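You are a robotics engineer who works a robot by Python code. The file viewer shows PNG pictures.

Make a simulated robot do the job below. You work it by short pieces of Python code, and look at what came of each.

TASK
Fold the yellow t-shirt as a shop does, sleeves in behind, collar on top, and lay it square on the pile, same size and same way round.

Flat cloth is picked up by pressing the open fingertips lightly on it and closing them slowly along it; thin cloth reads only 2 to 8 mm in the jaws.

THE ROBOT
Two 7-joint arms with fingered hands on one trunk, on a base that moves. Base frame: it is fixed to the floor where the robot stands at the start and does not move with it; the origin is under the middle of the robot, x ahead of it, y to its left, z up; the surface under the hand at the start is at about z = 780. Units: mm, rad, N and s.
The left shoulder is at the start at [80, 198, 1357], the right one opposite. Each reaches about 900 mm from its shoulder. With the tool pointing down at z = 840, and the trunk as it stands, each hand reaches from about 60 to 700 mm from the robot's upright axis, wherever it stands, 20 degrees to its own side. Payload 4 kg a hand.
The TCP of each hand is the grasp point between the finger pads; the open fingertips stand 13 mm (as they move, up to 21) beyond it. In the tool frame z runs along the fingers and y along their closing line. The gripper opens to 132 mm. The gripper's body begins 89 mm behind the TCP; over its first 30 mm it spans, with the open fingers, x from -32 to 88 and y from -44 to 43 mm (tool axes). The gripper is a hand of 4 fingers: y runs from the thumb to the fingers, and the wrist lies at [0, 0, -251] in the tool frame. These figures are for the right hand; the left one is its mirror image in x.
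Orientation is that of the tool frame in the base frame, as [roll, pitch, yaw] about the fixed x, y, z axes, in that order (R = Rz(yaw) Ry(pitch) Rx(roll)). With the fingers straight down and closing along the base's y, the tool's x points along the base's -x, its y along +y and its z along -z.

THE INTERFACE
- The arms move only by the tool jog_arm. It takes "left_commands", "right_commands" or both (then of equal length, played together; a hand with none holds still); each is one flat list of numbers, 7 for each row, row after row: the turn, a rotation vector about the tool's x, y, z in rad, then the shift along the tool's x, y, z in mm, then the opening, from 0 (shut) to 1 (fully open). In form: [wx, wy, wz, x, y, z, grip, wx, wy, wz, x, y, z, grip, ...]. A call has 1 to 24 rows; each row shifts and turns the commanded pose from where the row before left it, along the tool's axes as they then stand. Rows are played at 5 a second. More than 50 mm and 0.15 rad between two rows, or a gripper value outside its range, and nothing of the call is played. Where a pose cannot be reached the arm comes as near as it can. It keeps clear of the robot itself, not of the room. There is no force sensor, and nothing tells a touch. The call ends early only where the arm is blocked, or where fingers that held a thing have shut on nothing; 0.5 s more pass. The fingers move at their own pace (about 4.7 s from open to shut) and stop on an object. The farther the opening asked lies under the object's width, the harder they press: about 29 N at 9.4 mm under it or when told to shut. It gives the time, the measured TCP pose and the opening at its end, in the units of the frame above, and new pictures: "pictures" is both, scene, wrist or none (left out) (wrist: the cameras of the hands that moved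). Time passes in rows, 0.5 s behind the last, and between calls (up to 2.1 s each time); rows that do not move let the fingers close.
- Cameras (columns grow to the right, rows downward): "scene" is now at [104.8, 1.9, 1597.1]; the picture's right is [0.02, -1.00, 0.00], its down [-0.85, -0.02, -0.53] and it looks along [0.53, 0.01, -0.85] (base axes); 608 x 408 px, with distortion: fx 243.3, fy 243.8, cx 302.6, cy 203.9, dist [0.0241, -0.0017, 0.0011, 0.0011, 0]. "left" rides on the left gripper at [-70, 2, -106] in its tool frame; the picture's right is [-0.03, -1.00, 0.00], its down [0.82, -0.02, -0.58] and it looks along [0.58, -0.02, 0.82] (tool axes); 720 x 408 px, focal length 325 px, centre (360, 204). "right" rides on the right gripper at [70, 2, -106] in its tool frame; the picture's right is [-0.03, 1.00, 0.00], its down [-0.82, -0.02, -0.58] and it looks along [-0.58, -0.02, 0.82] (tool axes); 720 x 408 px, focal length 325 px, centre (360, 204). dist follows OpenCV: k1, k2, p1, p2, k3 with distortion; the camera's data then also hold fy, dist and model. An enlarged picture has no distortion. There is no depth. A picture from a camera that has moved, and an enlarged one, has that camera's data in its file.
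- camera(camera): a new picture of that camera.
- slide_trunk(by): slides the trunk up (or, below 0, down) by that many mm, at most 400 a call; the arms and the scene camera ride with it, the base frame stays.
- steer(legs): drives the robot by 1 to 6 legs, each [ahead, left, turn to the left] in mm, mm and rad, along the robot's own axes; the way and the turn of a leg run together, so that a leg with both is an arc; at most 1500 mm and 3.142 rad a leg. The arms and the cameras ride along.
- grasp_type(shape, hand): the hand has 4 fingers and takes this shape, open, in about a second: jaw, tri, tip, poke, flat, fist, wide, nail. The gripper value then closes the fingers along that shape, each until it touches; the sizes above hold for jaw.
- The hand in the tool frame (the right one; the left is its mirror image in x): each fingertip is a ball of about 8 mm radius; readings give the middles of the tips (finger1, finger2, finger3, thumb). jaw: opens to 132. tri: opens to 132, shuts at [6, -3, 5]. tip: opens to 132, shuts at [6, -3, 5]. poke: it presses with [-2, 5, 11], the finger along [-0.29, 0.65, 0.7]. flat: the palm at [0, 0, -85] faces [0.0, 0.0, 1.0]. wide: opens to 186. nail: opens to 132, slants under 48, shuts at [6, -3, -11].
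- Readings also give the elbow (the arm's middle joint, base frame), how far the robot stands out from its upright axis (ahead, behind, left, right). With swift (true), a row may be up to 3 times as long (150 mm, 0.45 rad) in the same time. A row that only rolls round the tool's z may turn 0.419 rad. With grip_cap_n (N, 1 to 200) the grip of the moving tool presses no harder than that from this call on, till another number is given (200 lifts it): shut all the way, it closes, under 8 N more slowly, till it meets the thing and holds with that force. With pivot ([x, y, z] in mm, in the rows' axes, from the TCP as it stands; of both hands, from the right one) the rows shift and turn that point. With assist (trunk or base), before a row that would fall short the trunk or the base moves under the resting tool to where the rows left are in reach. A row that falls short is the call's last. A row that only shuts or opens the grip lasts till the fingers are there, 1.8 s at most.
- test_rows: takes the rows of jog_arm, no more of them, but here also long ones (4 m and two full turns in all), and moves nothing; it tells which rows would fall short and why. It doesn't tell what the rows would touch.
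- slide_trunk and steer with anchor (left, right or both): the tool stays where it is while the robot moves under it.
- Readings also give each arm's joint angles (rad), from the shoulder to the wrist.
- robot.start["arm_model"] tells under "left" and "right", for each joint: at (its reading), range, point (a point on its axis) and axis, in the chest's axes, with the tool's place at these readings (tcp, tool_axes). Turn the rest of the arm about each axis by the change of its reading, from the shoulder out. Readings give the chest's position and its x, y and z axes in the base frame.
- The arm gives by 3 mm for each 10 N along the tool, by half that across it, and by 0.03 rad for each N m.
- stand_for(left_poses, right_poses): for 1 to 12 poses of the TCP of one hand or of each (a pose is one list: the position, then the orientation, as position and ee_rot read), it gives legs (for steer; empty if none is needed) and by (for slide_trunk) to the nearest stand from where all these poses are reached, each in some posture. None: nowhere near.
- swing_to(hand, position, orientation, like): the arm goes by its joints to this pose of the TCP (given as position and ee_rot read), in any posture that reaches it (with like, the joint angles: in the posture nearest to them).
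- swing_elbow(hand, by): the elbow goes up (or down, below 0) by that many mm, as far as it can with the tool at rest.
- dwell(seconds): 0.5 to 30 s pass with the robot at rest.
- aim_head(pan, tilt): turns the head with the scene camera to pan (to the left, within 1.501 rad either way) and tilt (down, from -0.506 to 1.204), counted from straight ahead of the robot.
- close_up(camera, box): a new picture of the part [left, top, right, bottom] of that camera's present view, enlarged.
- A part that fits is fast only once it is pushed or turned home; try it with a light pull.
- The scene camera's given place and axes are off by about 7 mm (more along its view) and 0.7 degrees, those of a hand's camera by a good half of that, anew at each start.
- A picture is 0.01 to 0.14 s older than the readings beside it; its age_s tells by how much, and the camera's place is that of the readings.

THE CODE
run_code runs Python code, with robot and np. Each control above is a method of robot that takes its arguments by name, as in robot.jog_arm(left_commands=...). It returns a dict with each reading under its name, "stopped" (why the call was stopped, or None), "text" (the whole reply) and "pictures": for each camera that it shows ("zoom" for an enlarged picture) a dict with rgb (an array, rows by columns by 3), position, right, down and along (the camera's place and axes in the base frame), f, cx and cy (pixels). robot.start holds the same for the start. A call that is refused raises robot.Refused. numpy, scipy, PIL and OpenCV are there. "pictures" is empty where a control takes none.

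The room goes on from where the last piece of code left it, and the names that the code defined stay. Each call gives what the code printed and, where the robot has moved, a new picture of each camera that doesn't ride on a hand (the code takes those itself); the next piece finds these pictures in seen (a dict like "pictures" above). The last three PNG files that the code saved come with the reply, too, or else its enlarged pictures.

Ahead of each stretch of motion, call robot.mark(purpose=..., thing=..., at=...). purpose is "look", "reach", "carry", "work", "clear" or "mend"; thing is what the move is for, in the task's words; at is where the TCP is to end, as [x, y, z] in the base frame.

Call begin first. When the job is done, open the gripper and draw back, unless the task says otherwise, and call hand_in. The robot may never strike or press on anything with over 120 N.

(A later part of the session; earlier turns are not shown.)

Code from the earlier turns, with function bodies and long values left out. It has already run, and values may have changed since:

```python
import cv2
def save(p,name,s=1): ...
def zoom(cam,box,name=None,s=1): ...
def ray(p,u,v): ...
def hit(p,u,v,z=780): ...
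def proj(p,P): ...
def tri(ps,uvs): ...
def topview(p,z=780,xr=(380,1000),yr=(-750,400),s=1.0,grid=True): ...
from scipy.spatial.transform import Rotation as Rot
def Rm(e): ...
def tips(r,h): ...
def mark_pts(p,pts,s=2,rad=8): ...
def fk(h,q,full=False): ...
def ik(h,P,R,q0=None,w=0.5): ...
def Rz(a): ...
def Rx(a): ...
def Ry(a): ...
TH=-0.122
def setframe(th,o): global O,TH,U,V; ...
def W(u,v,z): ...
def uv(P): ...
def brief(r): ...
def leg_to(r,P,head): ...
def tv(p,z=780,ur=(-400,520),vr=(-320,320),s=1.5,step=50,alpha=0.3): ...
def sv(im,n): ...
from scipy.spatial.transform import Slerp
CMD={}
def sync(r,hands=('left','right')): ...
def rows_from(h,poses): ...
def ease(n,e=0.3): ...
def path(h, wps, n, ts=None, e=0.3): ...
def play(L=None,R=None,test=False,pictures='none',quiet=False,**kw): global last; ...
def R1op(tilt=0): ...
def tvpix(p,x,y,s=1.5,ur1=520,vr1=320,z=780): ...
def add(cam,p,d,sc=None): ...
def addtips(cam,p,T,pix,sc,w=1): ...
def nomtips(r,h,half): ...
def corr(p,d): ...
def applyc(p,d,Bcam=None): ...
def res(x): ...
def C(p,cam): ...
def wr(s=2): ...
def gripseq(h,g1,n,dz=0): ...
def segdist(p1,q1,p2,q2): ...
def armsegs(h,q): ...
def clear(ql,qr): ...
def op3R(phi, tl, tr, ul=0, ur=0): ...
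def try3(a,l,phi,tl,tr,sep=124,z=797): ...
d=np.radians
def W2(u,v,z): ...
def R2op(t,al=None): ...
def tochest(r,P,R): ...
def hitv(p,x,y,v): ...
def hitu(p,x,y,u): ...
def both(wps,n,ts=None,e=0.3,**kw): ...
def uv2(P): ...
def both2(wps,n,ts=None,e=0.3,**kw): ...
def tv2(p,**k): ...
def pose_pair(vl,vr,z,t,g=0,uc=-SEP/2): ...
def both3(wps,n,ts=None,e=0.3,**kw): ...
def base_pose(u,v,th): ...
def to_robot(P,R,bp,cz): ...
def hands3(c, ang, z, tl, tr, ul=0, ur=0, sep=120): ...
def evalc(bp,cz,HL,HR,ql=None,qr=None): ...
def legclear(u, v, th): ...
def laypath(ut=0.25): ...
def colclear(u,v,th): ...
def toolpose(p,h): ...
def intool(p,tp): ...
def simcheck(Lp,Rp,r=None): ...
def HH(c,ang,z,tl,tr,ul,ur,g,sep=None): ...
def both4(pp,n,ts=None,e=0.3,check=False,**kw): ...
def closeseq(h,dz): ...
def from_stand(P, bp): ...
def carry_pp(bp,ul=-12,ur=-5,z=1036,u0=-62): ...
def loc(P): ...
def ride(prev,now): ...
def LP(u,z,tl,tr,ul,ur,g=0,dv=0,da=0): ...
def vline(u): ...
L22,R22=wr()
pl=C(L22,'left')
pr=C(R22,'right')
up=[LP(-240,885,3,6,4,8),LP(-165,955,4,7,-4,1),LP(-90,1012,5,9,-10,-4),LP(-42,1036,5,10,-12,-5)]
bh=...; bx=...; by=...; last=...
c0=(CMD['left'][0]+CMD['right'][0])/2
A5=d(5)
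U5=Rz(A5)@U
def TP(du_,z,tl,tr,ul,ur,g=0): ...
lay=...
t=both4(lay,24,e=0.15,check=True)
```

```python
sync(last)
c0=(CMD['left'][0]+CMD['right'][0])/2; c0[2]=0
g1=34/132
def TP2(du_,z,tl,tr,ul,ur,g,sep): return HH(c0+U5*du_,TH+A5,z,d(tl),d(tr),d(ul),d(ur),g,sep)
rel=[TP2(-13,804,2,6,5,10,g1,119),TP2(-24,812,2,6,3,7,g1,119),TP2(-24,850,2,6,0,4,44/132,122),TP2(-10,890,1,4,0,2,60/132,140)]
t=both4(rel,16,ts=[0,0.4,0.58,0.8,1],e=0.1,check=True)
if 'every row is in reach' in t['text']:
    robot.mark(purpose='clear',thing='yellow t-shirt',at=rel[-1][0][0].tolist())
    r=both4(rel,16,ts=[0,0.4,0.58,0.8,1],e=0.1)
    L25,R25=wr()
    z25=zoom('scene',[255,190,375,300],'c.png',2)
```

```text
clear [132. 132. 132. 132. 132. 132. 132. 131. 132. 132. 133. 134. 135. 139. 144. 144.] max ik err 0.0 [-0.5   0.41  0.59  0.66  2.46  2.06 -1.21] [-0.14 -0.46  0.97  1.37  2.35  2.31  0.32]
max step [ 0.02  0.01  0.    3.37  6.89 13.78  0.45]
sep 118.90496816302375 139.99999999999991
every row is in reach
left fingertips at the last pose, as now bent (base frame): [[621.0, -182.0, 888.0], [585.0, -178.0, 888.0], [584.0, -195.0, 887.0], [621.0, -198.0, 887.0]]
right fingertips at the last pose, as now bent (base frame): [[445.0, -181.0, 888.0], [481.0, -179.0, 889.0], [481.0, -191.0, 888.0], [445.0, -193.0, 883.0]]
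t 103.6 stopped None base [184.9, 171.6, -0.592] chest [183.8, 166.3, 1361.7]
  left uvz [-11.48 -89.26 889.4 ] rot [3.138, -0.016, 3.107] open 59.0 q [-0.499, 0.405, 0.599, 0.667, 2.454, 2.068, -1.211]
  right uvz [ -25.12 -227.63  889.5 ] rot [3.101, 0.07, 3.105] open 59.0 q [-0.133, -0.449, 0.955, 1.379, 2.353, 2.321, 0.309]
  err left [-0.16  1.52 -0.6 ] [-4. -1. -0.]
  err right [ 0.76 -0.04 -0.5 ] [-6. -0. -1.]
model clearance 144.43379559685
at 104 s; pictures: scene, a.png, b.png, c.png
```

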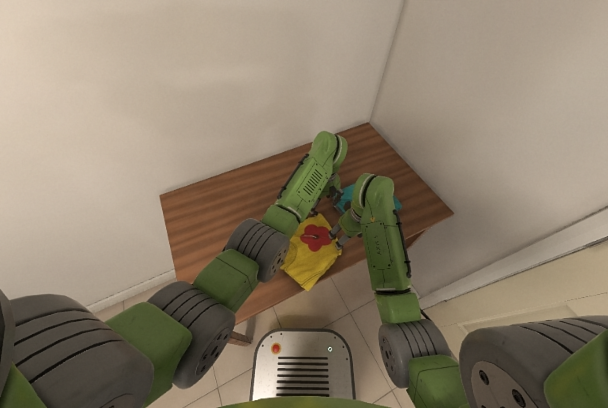

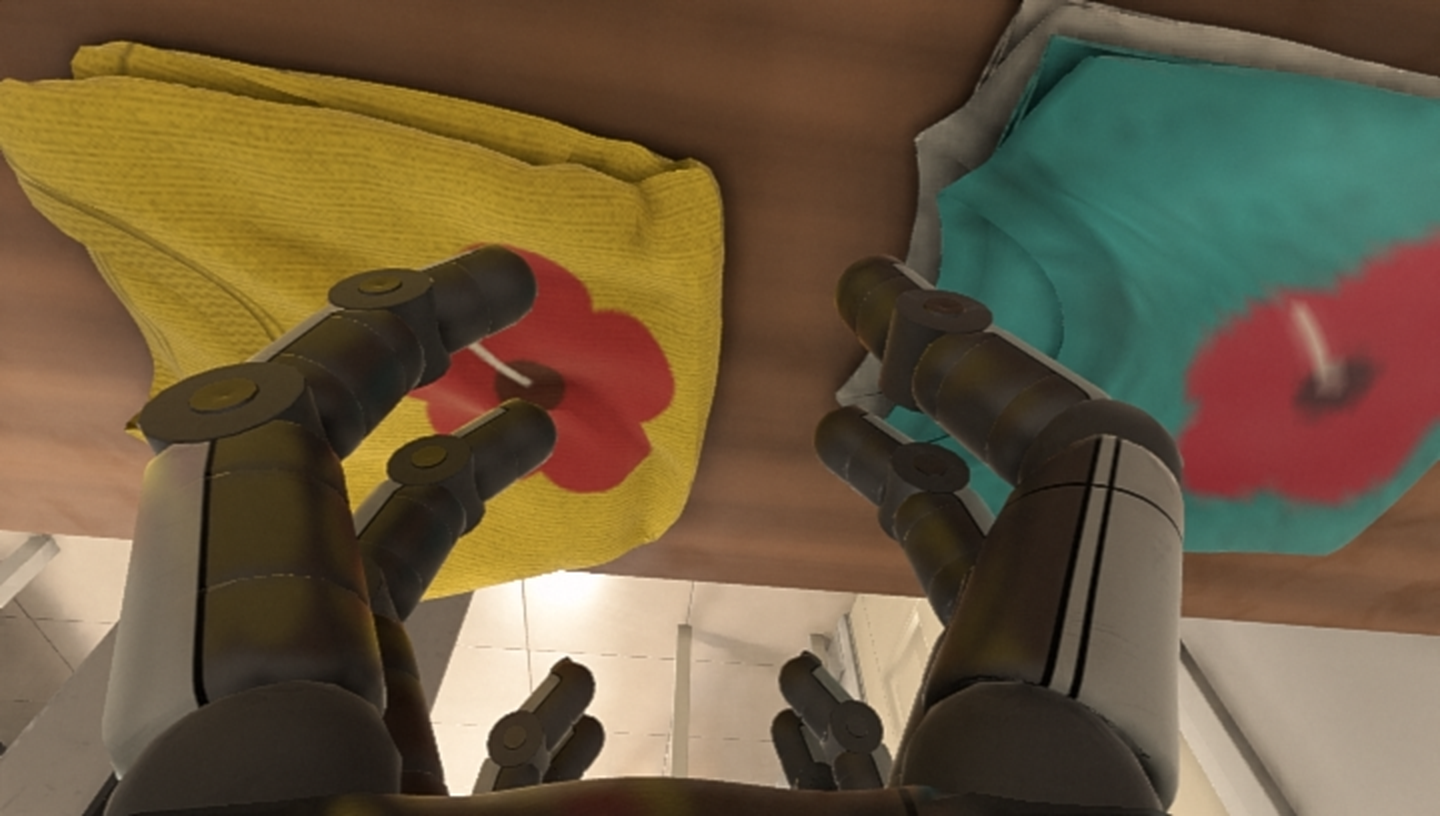

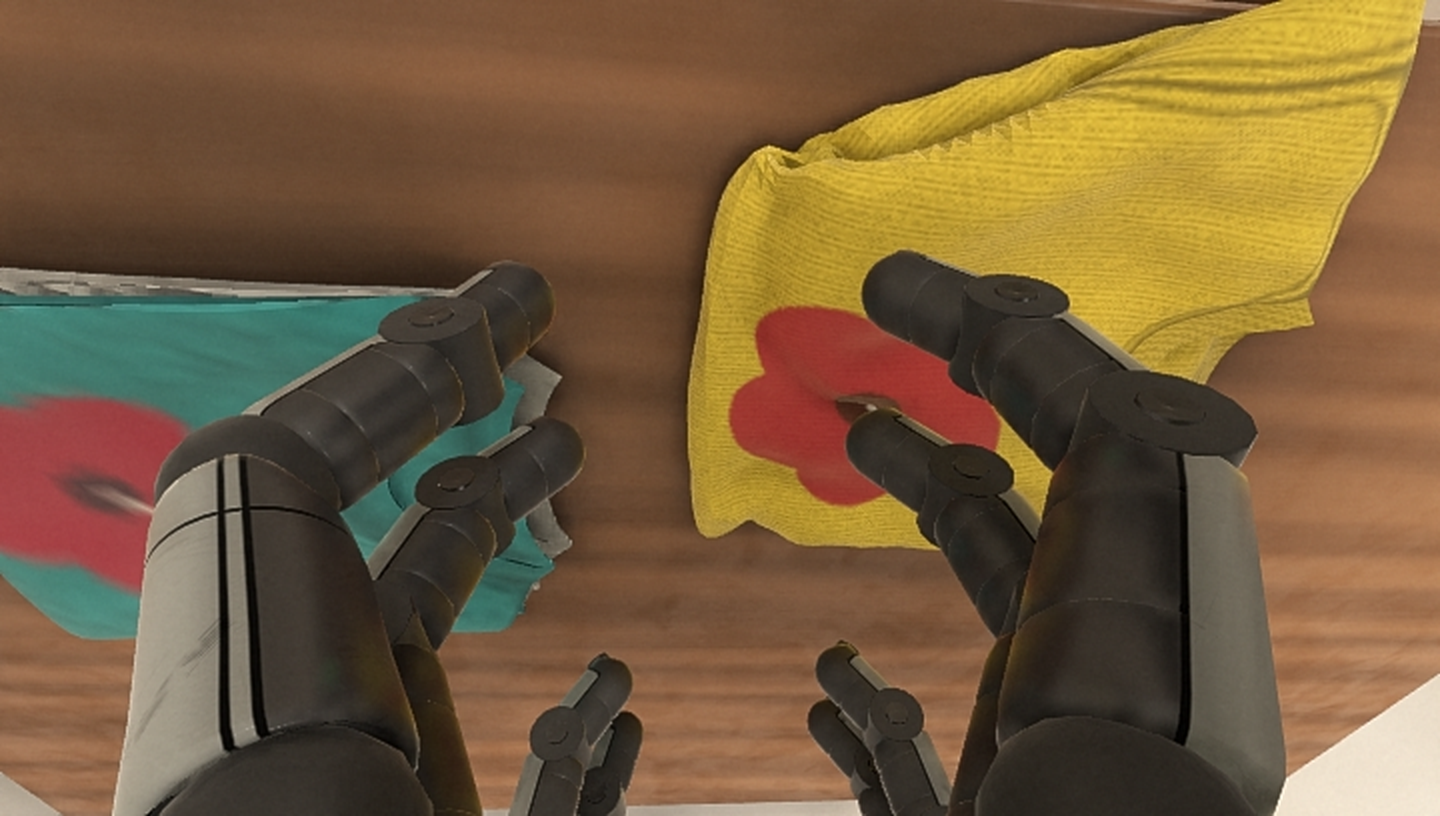

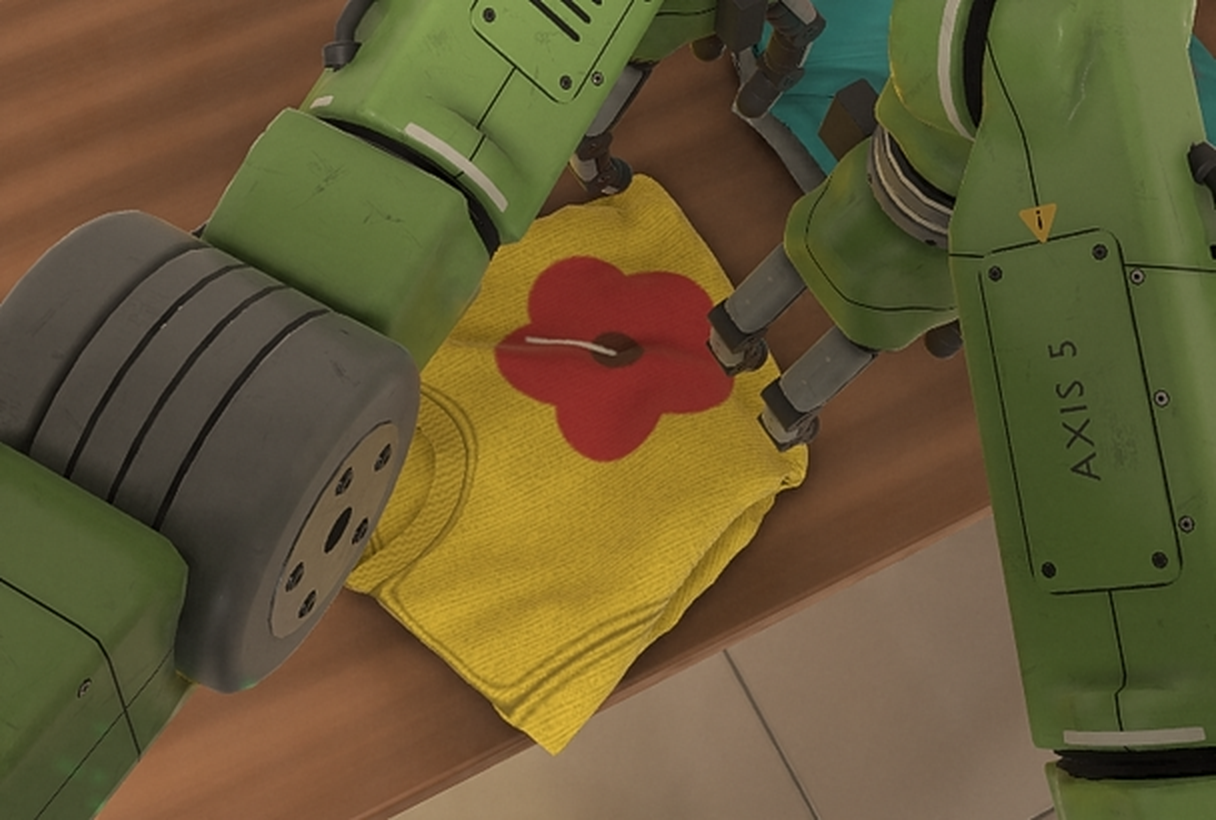

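```python
ims=[tv(C(p,c),z=797,ur=(-80,260),vr=(-340,-20),s=1.5,step=20,alpha=0.2) for p,c in((L25,'left'),(R25,'right'),(z25,'scene'))]
sv(np.hstack(ims),'a.png')
BP=base_pose(-55,-560,0); lg=leg_to(last,*BP); print(lg)
robot.mark(purpose='mend',thing='yellow t-shirt',at=W(165,-120,805).tolist())
prev=last; last=robot.steer(legs=[lg]); brief(last); ride(prev,last)
bx,by,bh=last['robot x, y, heading']; print(uv([bx,by,0]),np.degrees(TH-bh))
z26=zoom('scene',[185,185,325,300],'b.png',2)
sv(tv(C(z26,'scene'),z=797,ur=(-80,260),vr=(-340,-20),s=3,step=20,alpha=0.2),'c.png')
```

```text
[69.48262901405698, -345.8252477772509, 0.47]
t 106.2 stopped None base [128.3, -178.8, -0.112] chest [128.8, -180.1, 1361.7]
  left uvz [-115.33  -14.26  890.  ] rot [3.138, -0.018, -2.693] open 59.2 q [-0.497, 0.407, 0.599, 0.665, 2.454, 2.07, -1.213]
  right uvz [-192.03 -131.2   890.4 ] rot [3.105, 0.068, -2.695] open 59.2 q [-0.134, -0.45, 0.958, 1.379, 2.347, 2.327, 0.305]
left [-1.16  6.19  0.  ]
right [-0.21  4.58  0.4 ]
[ -60.42 -560.71    0.  ] -0.5729577951308229
at 106 s; pictures: scene, a.png, b.png, c.png
```

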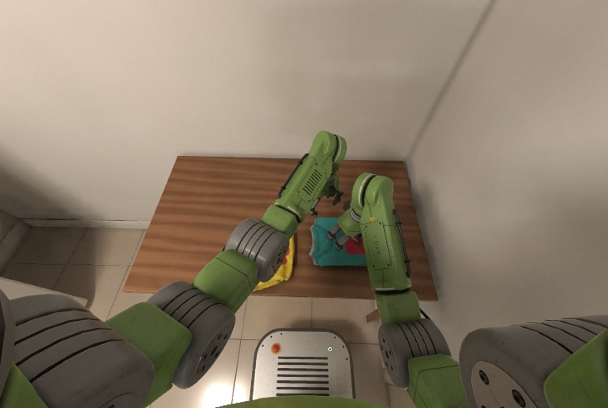

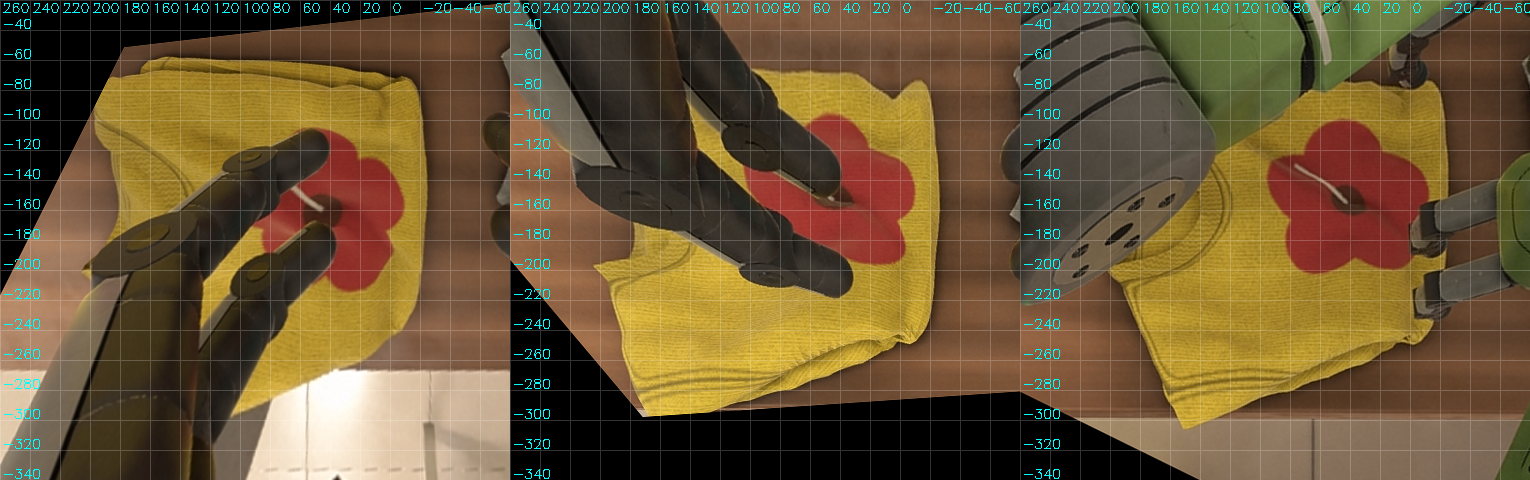

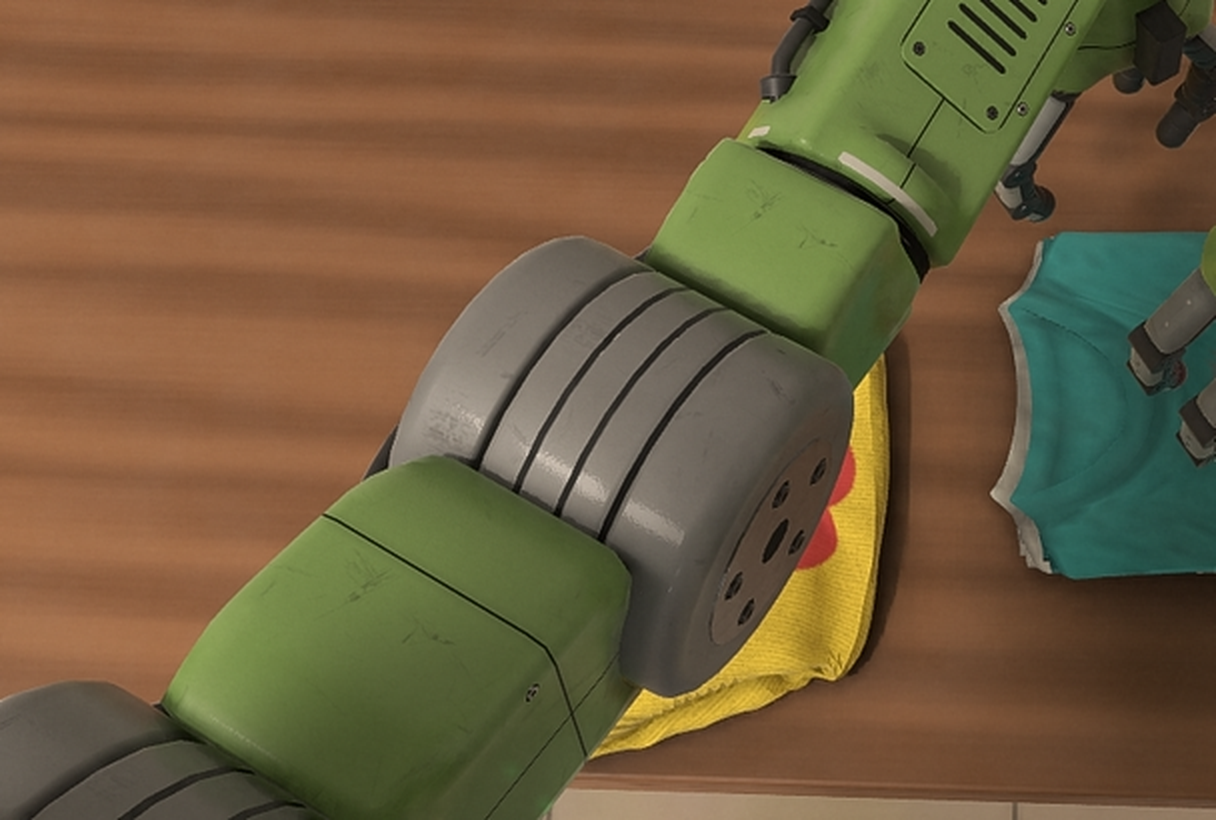

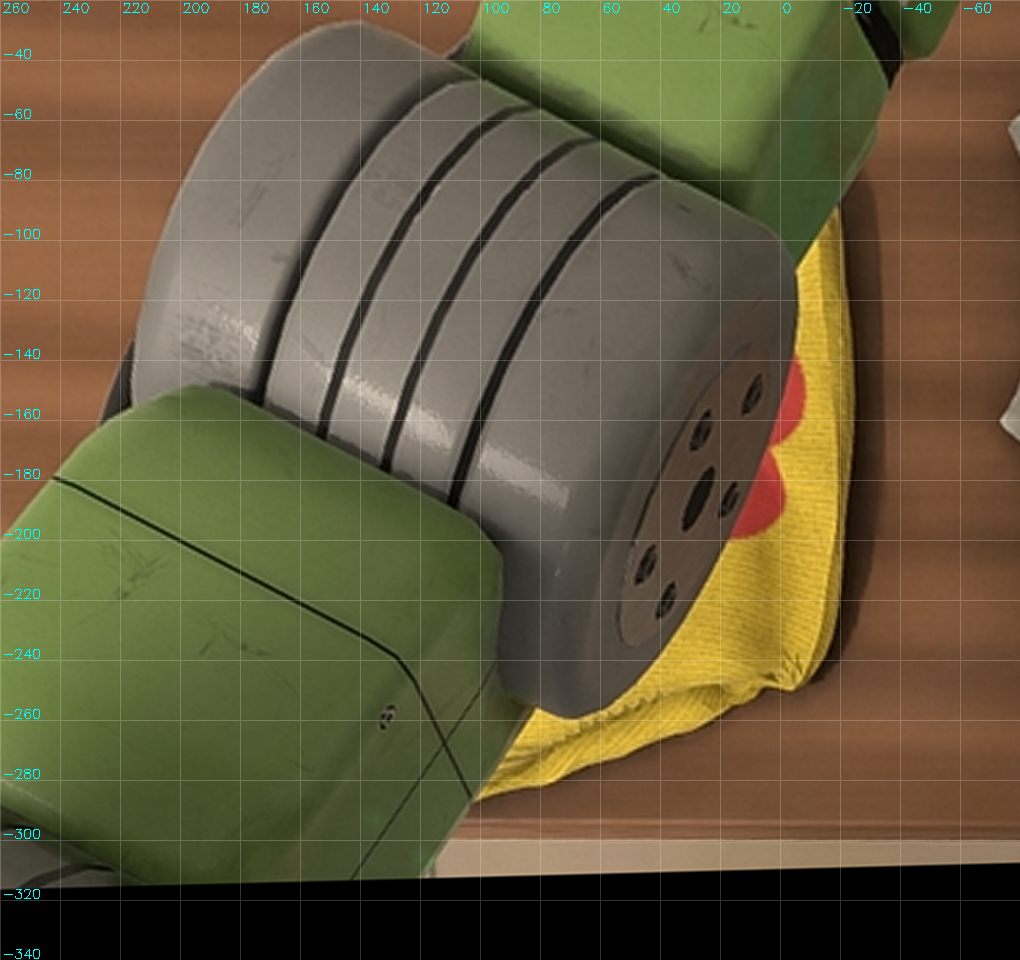

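```python
sync(last)
g4=52/132
def SS(uc,v,z,tilt,g,sep=130,al=0,out=3,dzl=0):
    a,b=HH(W(uc,v,0),TH+np.pi/2+d(al),z,d(out),d(out),-tilt,-tilt,g,sep)
    return (a[0]+[0,0,dzl/2],a[1],g),(b[0]-[0,0,dzl/2],b[1],g)
A_,B_=SS(75,-104,862,0,g4,al=-4)
def mid(h,T,f,off): return (CMD[h][0]*(1-f)+T[0]*f+off,Slerp([0,1],Rot.from_matrix([CMD[h][1],T[1]]))(f).as_matrix(),g4)
Lp=path('left',[mid('left',A_,0.62,np.array([0,0,10])+V*15),A_],16,ts=[0,0.52,1])
Rp=path('right',[mid('right',B_,0.45,np.array([0,0,10])-V*10),B_],16,ts=[0,0.52,1])
simcheck(Lp,Rp); t=play(Lp,Rp,test=True)
```

```text
clear [146. 151. 156. 162. 166. 170. 172. 174. 173. 170. 165. 159. 152. 145. 141. 139.] max ik err 0.0 [ 0.03 -0.27  0.87  1.19  2.38  2.26 -0.91] [-0.59 -0.    0.77  0.97  2.46  2.11 -0.04]
max step [ 0.    0.    0.09 18.66 21.93  6.08  0.45]
every row is in reach
left fingertips at the last pose, as now bent (base frame): [[577.0, -14.0, 856.0], [570.0, -49.0, 858.0], [644.0, -63.0, 858.0], [651.0, -28.0, 856.0]]
right fingertips at the last pose, as now bent (base frame): [[546.0, -175.0, 856.0], [552.0, -140.0, 857.0], [625.0, -154.0, 858.0], [619.0, -189.0, 856.0]]
at 106 s; pictures: scene
```

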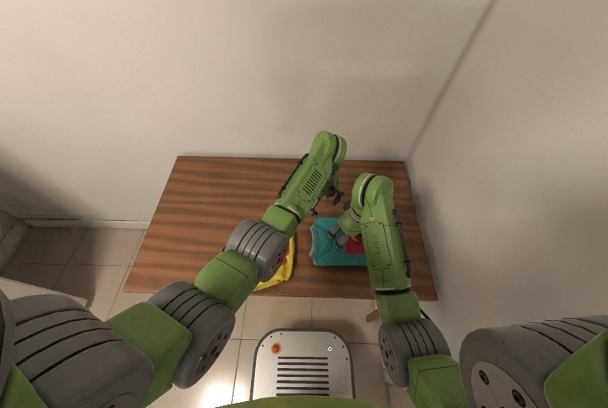

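```python
robot.mark(purpose='mend',thing='yellow t-shirt',at=(A_[0]-[0,0,60]).tolist())
r=play(Lp,Rp); print(clear(r['left_joint angles'],r['right_joint angles']))
L27,R27=wr()
z27=zoom('scene',[195,185,335,300],'c.png',2)
```

```text
t 110.4 stopped None base [128.3, -178.9, -0.112] chest [128.8, -181.1, 1361.7]
  left uvz [138.49 -98.68 862.5 ] rot [-3.138, -0.056, -1.766] open 52.7 q [0.031, -0.271, 0.864, 1.204, 2.384, 2.258, -0.918]
  right uvz [   9.93 -108.51  862.1 ] rot [-3.14, 0.052, -1.759] open 52.3 q [-0.595, 0.0, 0.761, 0.983, 2.457, 2.112, -0.044]
  err left [ 0.62 -1.44  0.5 ] [3. 4. 3.]
  err right [ 0.   -0.23  0.1 ] [ 1.  0. -4.]
138.4916984851122
at 110 s; pictures: scene, a.png, b.png, c.png
```

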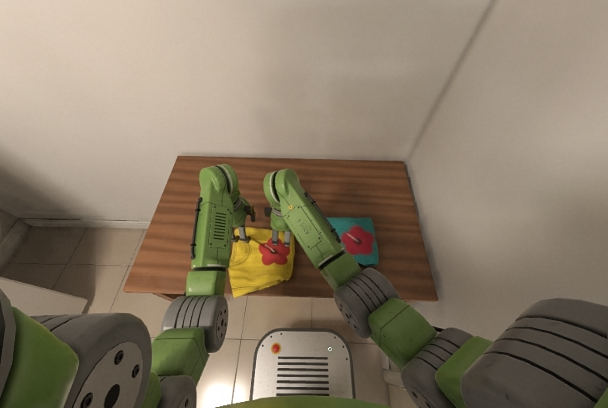

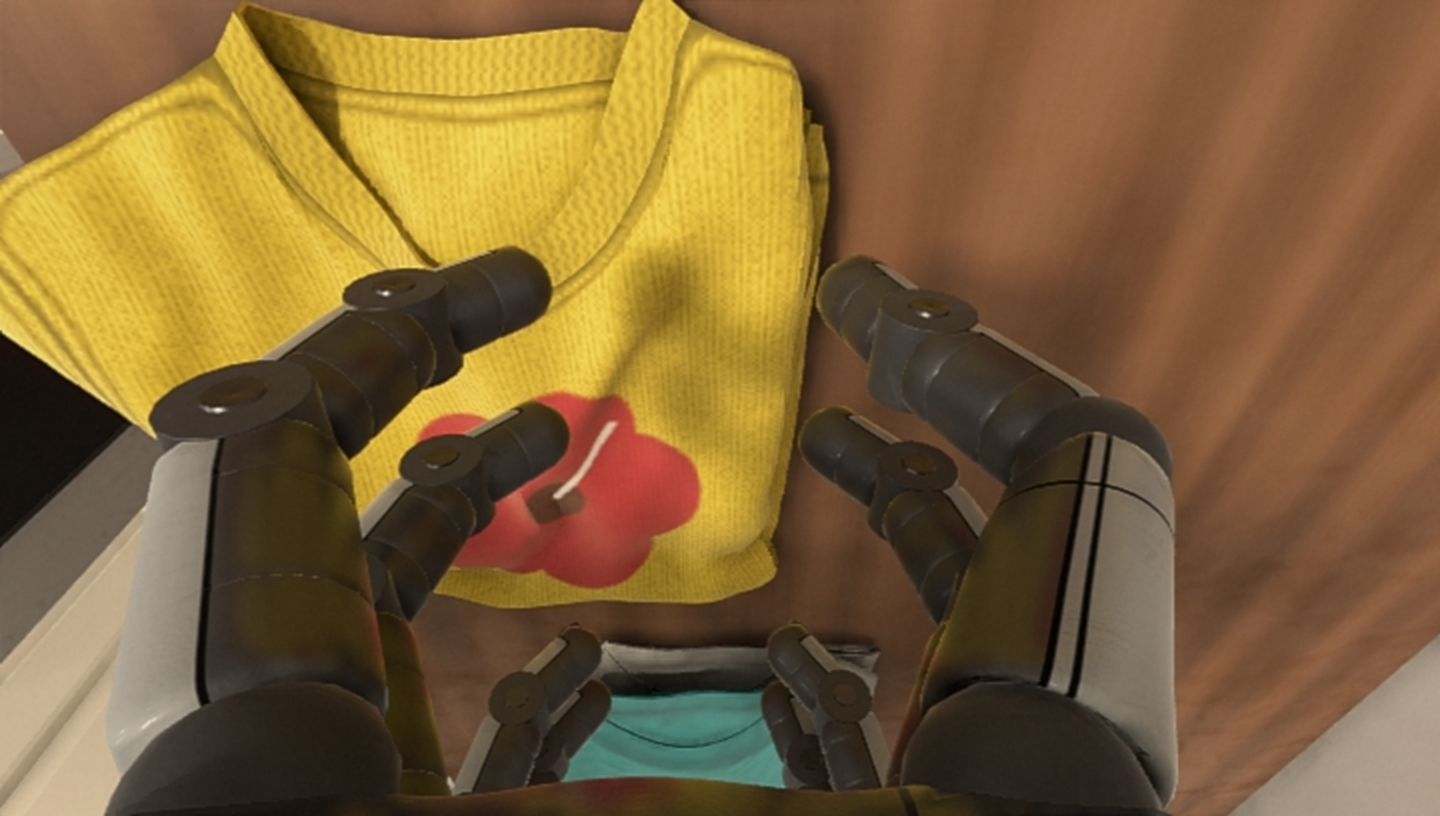

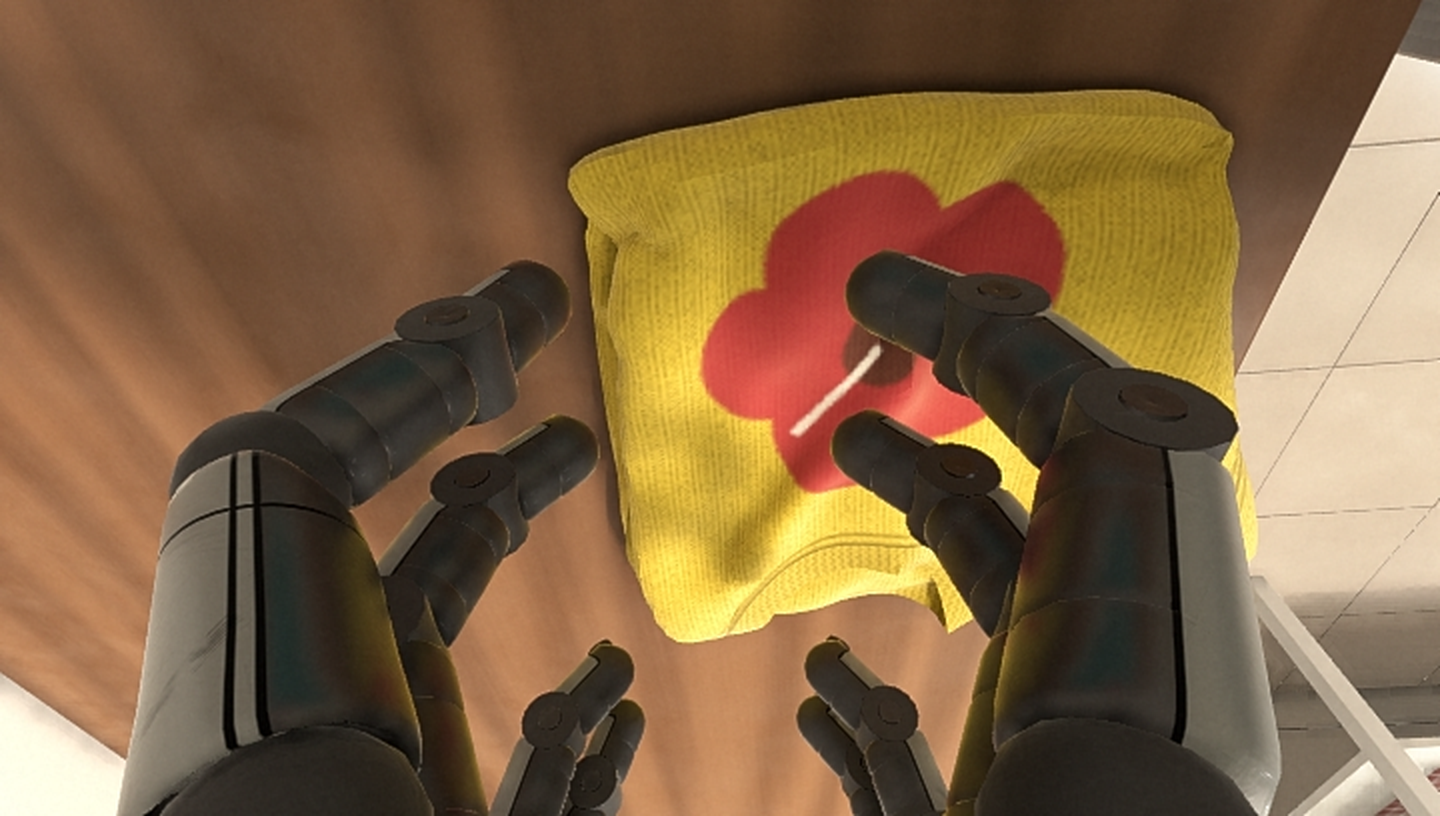

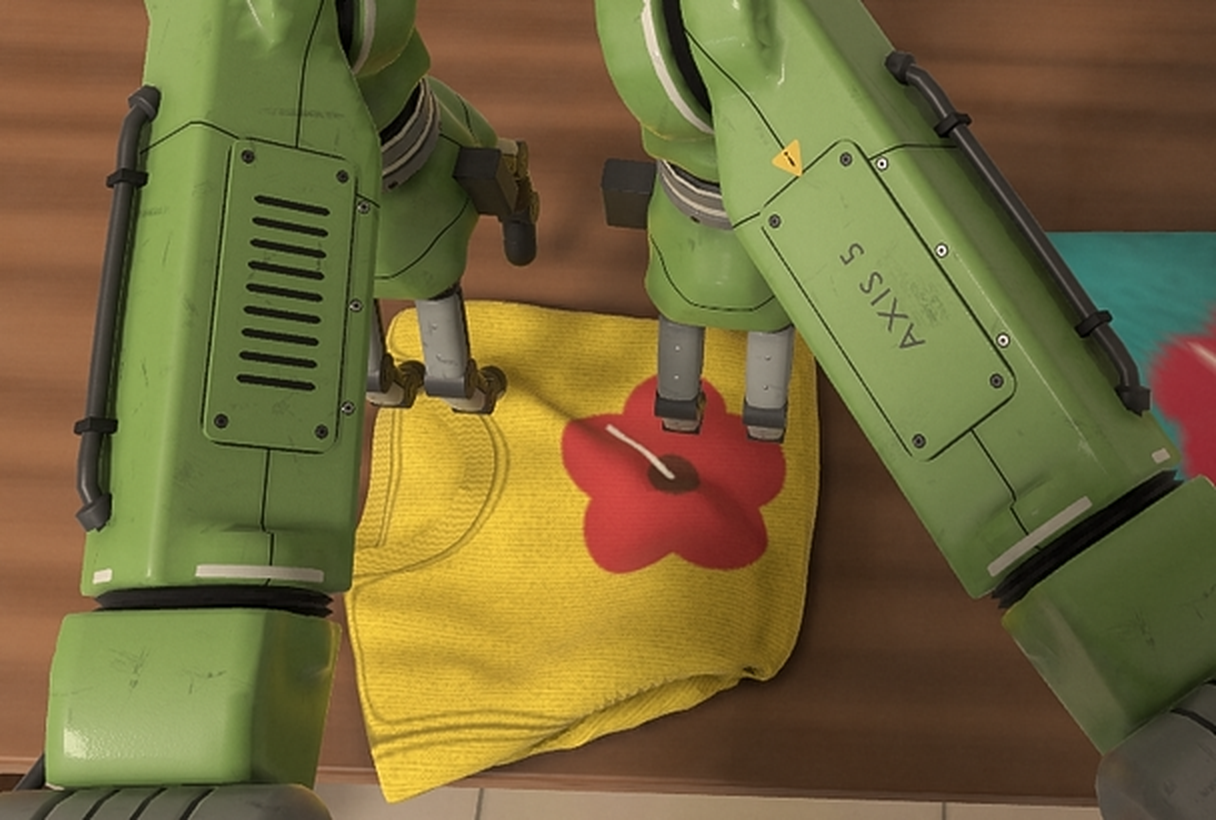

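```python
def tvm(p,z,pts,ur=(-60,240),vr=(-320,-20),s=2.4):
    im=tv(p,z=z,ur=ur,vr=vr,s=s,step=20,alpha=0.2)
    for P in pts:
        q=uv(P); cv2.circle(im,(int((ur[1]-q[0])*s),int((vr[1]-q[1])*s)),int(8*s),(0,0,255),2)
    return im
TT=np.vstack([tips(last,'left'),tips(last,'right')])
sv(np.hstack([tvm(C(L27,'left'),790,TT),tvm(C(R27,'right'),792,TT)]),'a.png')
print([uv(x) for x in TT])
pl=C(L27,'left');pr=C(R27,'right');ps=C(z27,'scene')
print('flower',uv(tri([pl,pr,ps],[(557/2,498/2),(879/2,349/2),(673/2,475/2)])[0]))
print('stamen tip',uv(tri([pl,pr,ps],[(613/2,424/2),(793/2,434/2),(608/2,427/2)])[0]))
print('hem corner',tri([pl,C(L25,'left')],[(823/2,126/2),(78/2,48/2)]),uv(tri([pl,C(L25,'left')],[(823/2,126/2),(78/2,48/2)])[0]))
zl=zoom('left',[330,0,450,140],'b.png',2)
```

```text
[array([ 158.97, -131.05,  855.96]), array([ 122.52, -134.72,  858.41]), array([117.58, -65.7 , 858.75]), array([154.07, -63.83, 856.5 ]), array([  -4.7 , -143.84,  854.75]), array([  29.99, -141.14,  857.67]), array([ 26.39, -73.33, 857.92]), array([ -9.64, -76.52, 856.24])]
flower [  43.07 -156.    801.16]
stamen tip [  76.61 -130.48  798.82]
hem corner (array([650.78, -12.97, 790.44]), [array([-0.2,  0.1]), array([-0.1, -0.2])]) [167.76 -62.29 790.44]
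at 110 s; pictures: a.png, b.png
```

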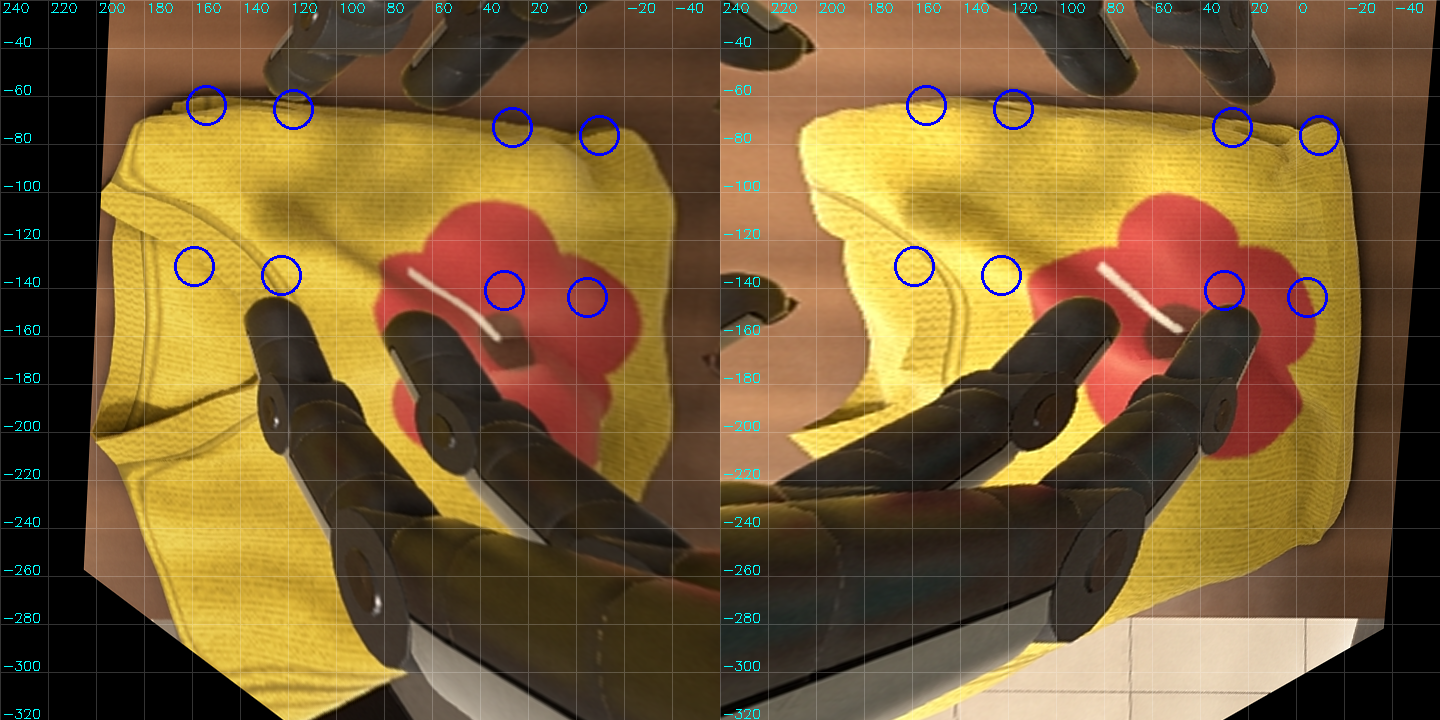

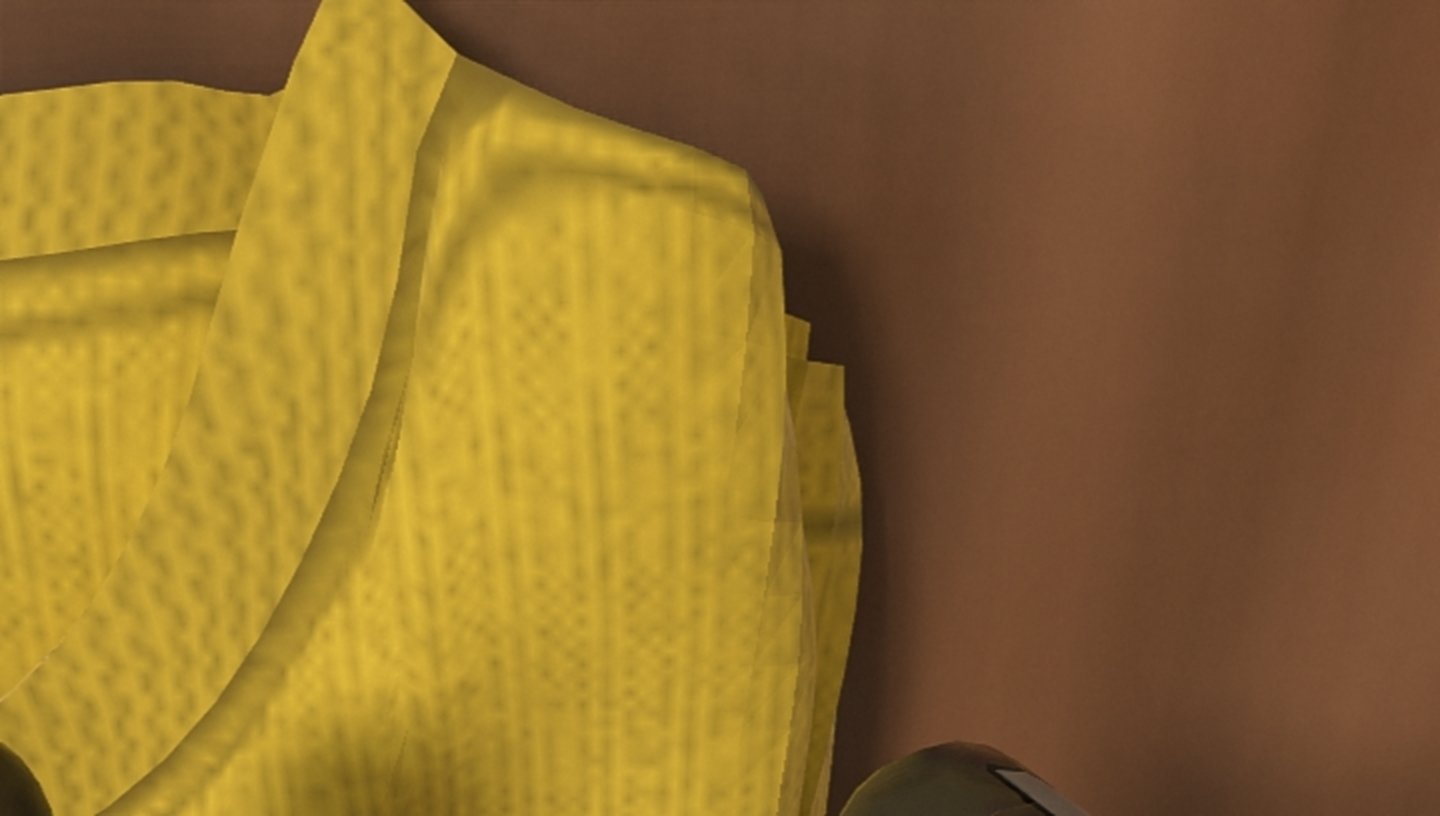

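```python
sync(last)
pp=[SS(75.5,-111,828,0,g4,sep=127,al=-3),SS(75.5,-111,800.5,0,g4,sep=127,al=-3)]
robot.mark(purpose='mend',thing='yellow t-shirt',at=pp[-1][0][0].tolist())
r=both4(pp,9,ts=[0,0.5,1])
print(r['left_fingertips'],r['right_fingertips'])
L28,R28=wr()
```

```text
t 112.6 stopped None base [128.3, -178.9, -0.112] chest [128.0, -181.3, 1361.7]
  left uvz [ 138.35 -108.03  801.9 ] rot [-3.14, -0.049, -1.744] open 52.5 q [0.028, -0.232, 0.698, 1.187, 2.51, 2.033, -0.768]
  right uvz [  11.37 -114.02  801.5 ] rot [-3.142, 0.051, -1.752] open 52.5 q [-0.606, 0.058, 0.597, 0.935, 2.574, 1.894, 0.07]
  err left [-0.42 -0.52  1.4 ] [ 2. -3. -1.]
  err right [ 0.21 -0.75  1.  ] [-0.  1.  7.]
model clearance 135.59944609173695
[[-18.4, 33.8, 5.4], [18.3, 34.8, 5.0], [18.2, -34.4, 4.9], [-18.4, -33.6, 5.1]] [[18.5, 33.6, 4.8], [-17.6, 33.9, 5.3], [-18.5, -34.0, 5.2], [17.7, -33.2, 5.0]]
at 113 s; pictures: scene, a.png, b.png
```

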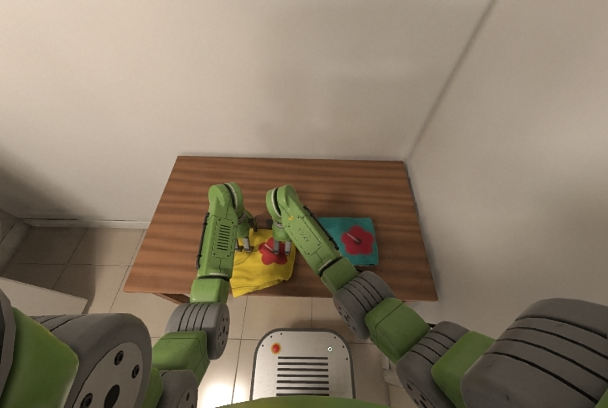

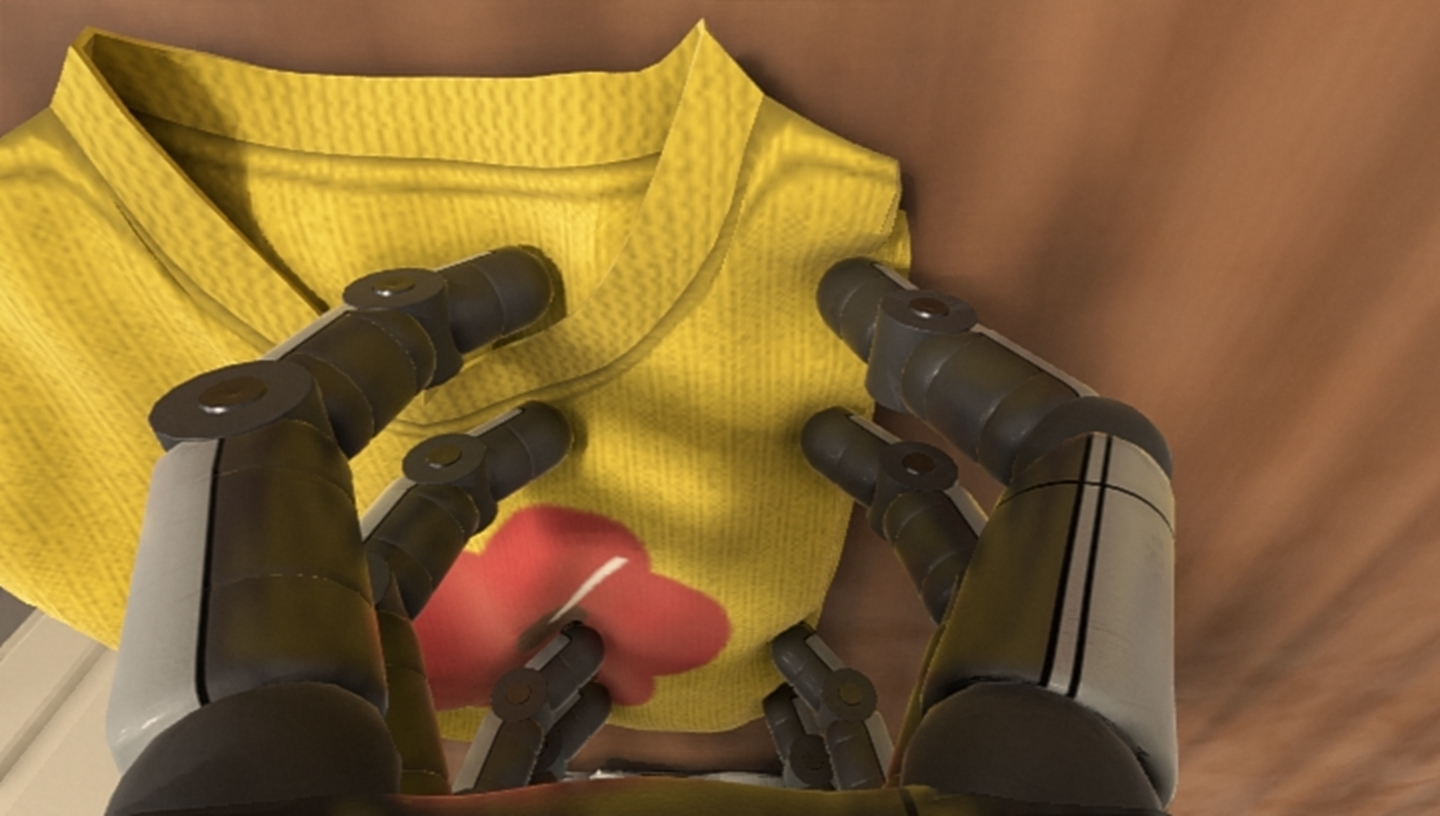

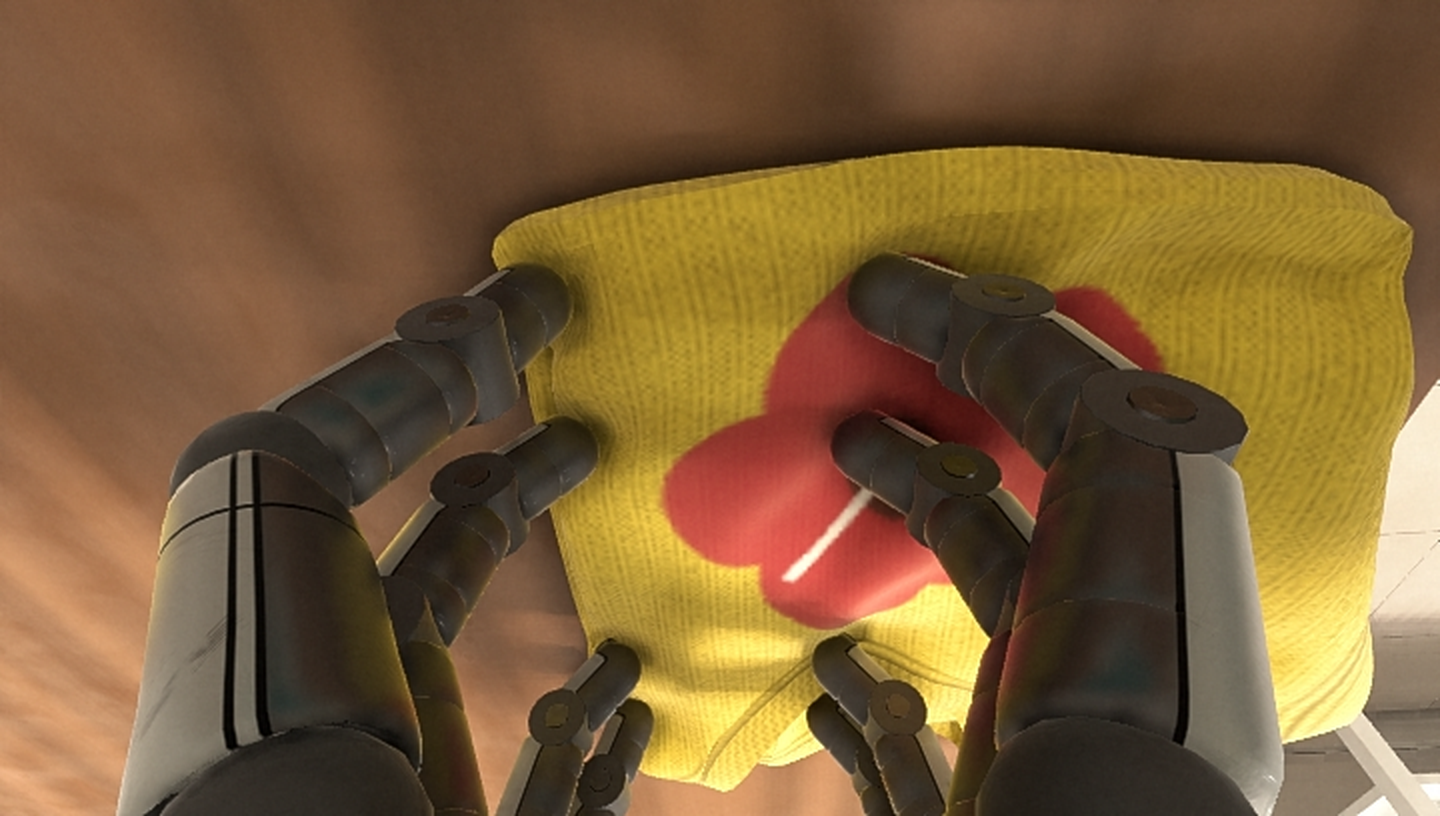

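```python
def closeseq(h,dz,g_end,n=7):
    p,R,g=CMD[h]; gs=np.r_[g,np.linspace(g,g_end,n+1)[1:]]
    return [(p+np.array([0,0,dz*min(1,(i+1)/1.5)]),R,x) for i,x in enumerate(gs)]
robot.mark(purpose='mend',thing='yellow t-shirt',at=(CMD['left'][0]-[0,0,3]).tolist())
r=play(closeseq('left',-3,22/132),closeseq('right',-3.5,22/132))
print(r['left_fingertips'],r['right_fingertips'])
L29,R29=wr()
```

```text
t 116.5 stopped None base [128.3, -178.9, -0.112] chest [127.7, -181.2, 1361.8]
  left uvz [ 138.15 -108.01  799.3 ] rot [-3.138, -0.049, -1.744] open 17.4 q [0.028, -0.229, 0.689, 1.185, 2.517, 2.021, -0.761]
  right uvz [  12.16 -114.22  798.8 ] rot [-3.14, 0.052, -1.752] open 18.9 q [-0.607, 0.061, 0.588, 0.934, 2.581, 1.88, 0.077]
  err left [-0.42 -0.72  1.8 ] [ 4. -3. -1.]
  err right [0.11 0.05 1.8 ] [2. 0. 7.]
[[-17.5, 11.5, 4.2], [18.1, 12.9, 3.6], [18.7, -13.1, 3.6], [-18.9, -15.4, 4.2]] [[17.8, 12.0, 4.0], [-18.3, 13.7, 3.4], [-17.5, -12.8, 3.8], [18.1, -15.8, 4.1]]
at 116 s; pictures: scene, a.png, b.png
```

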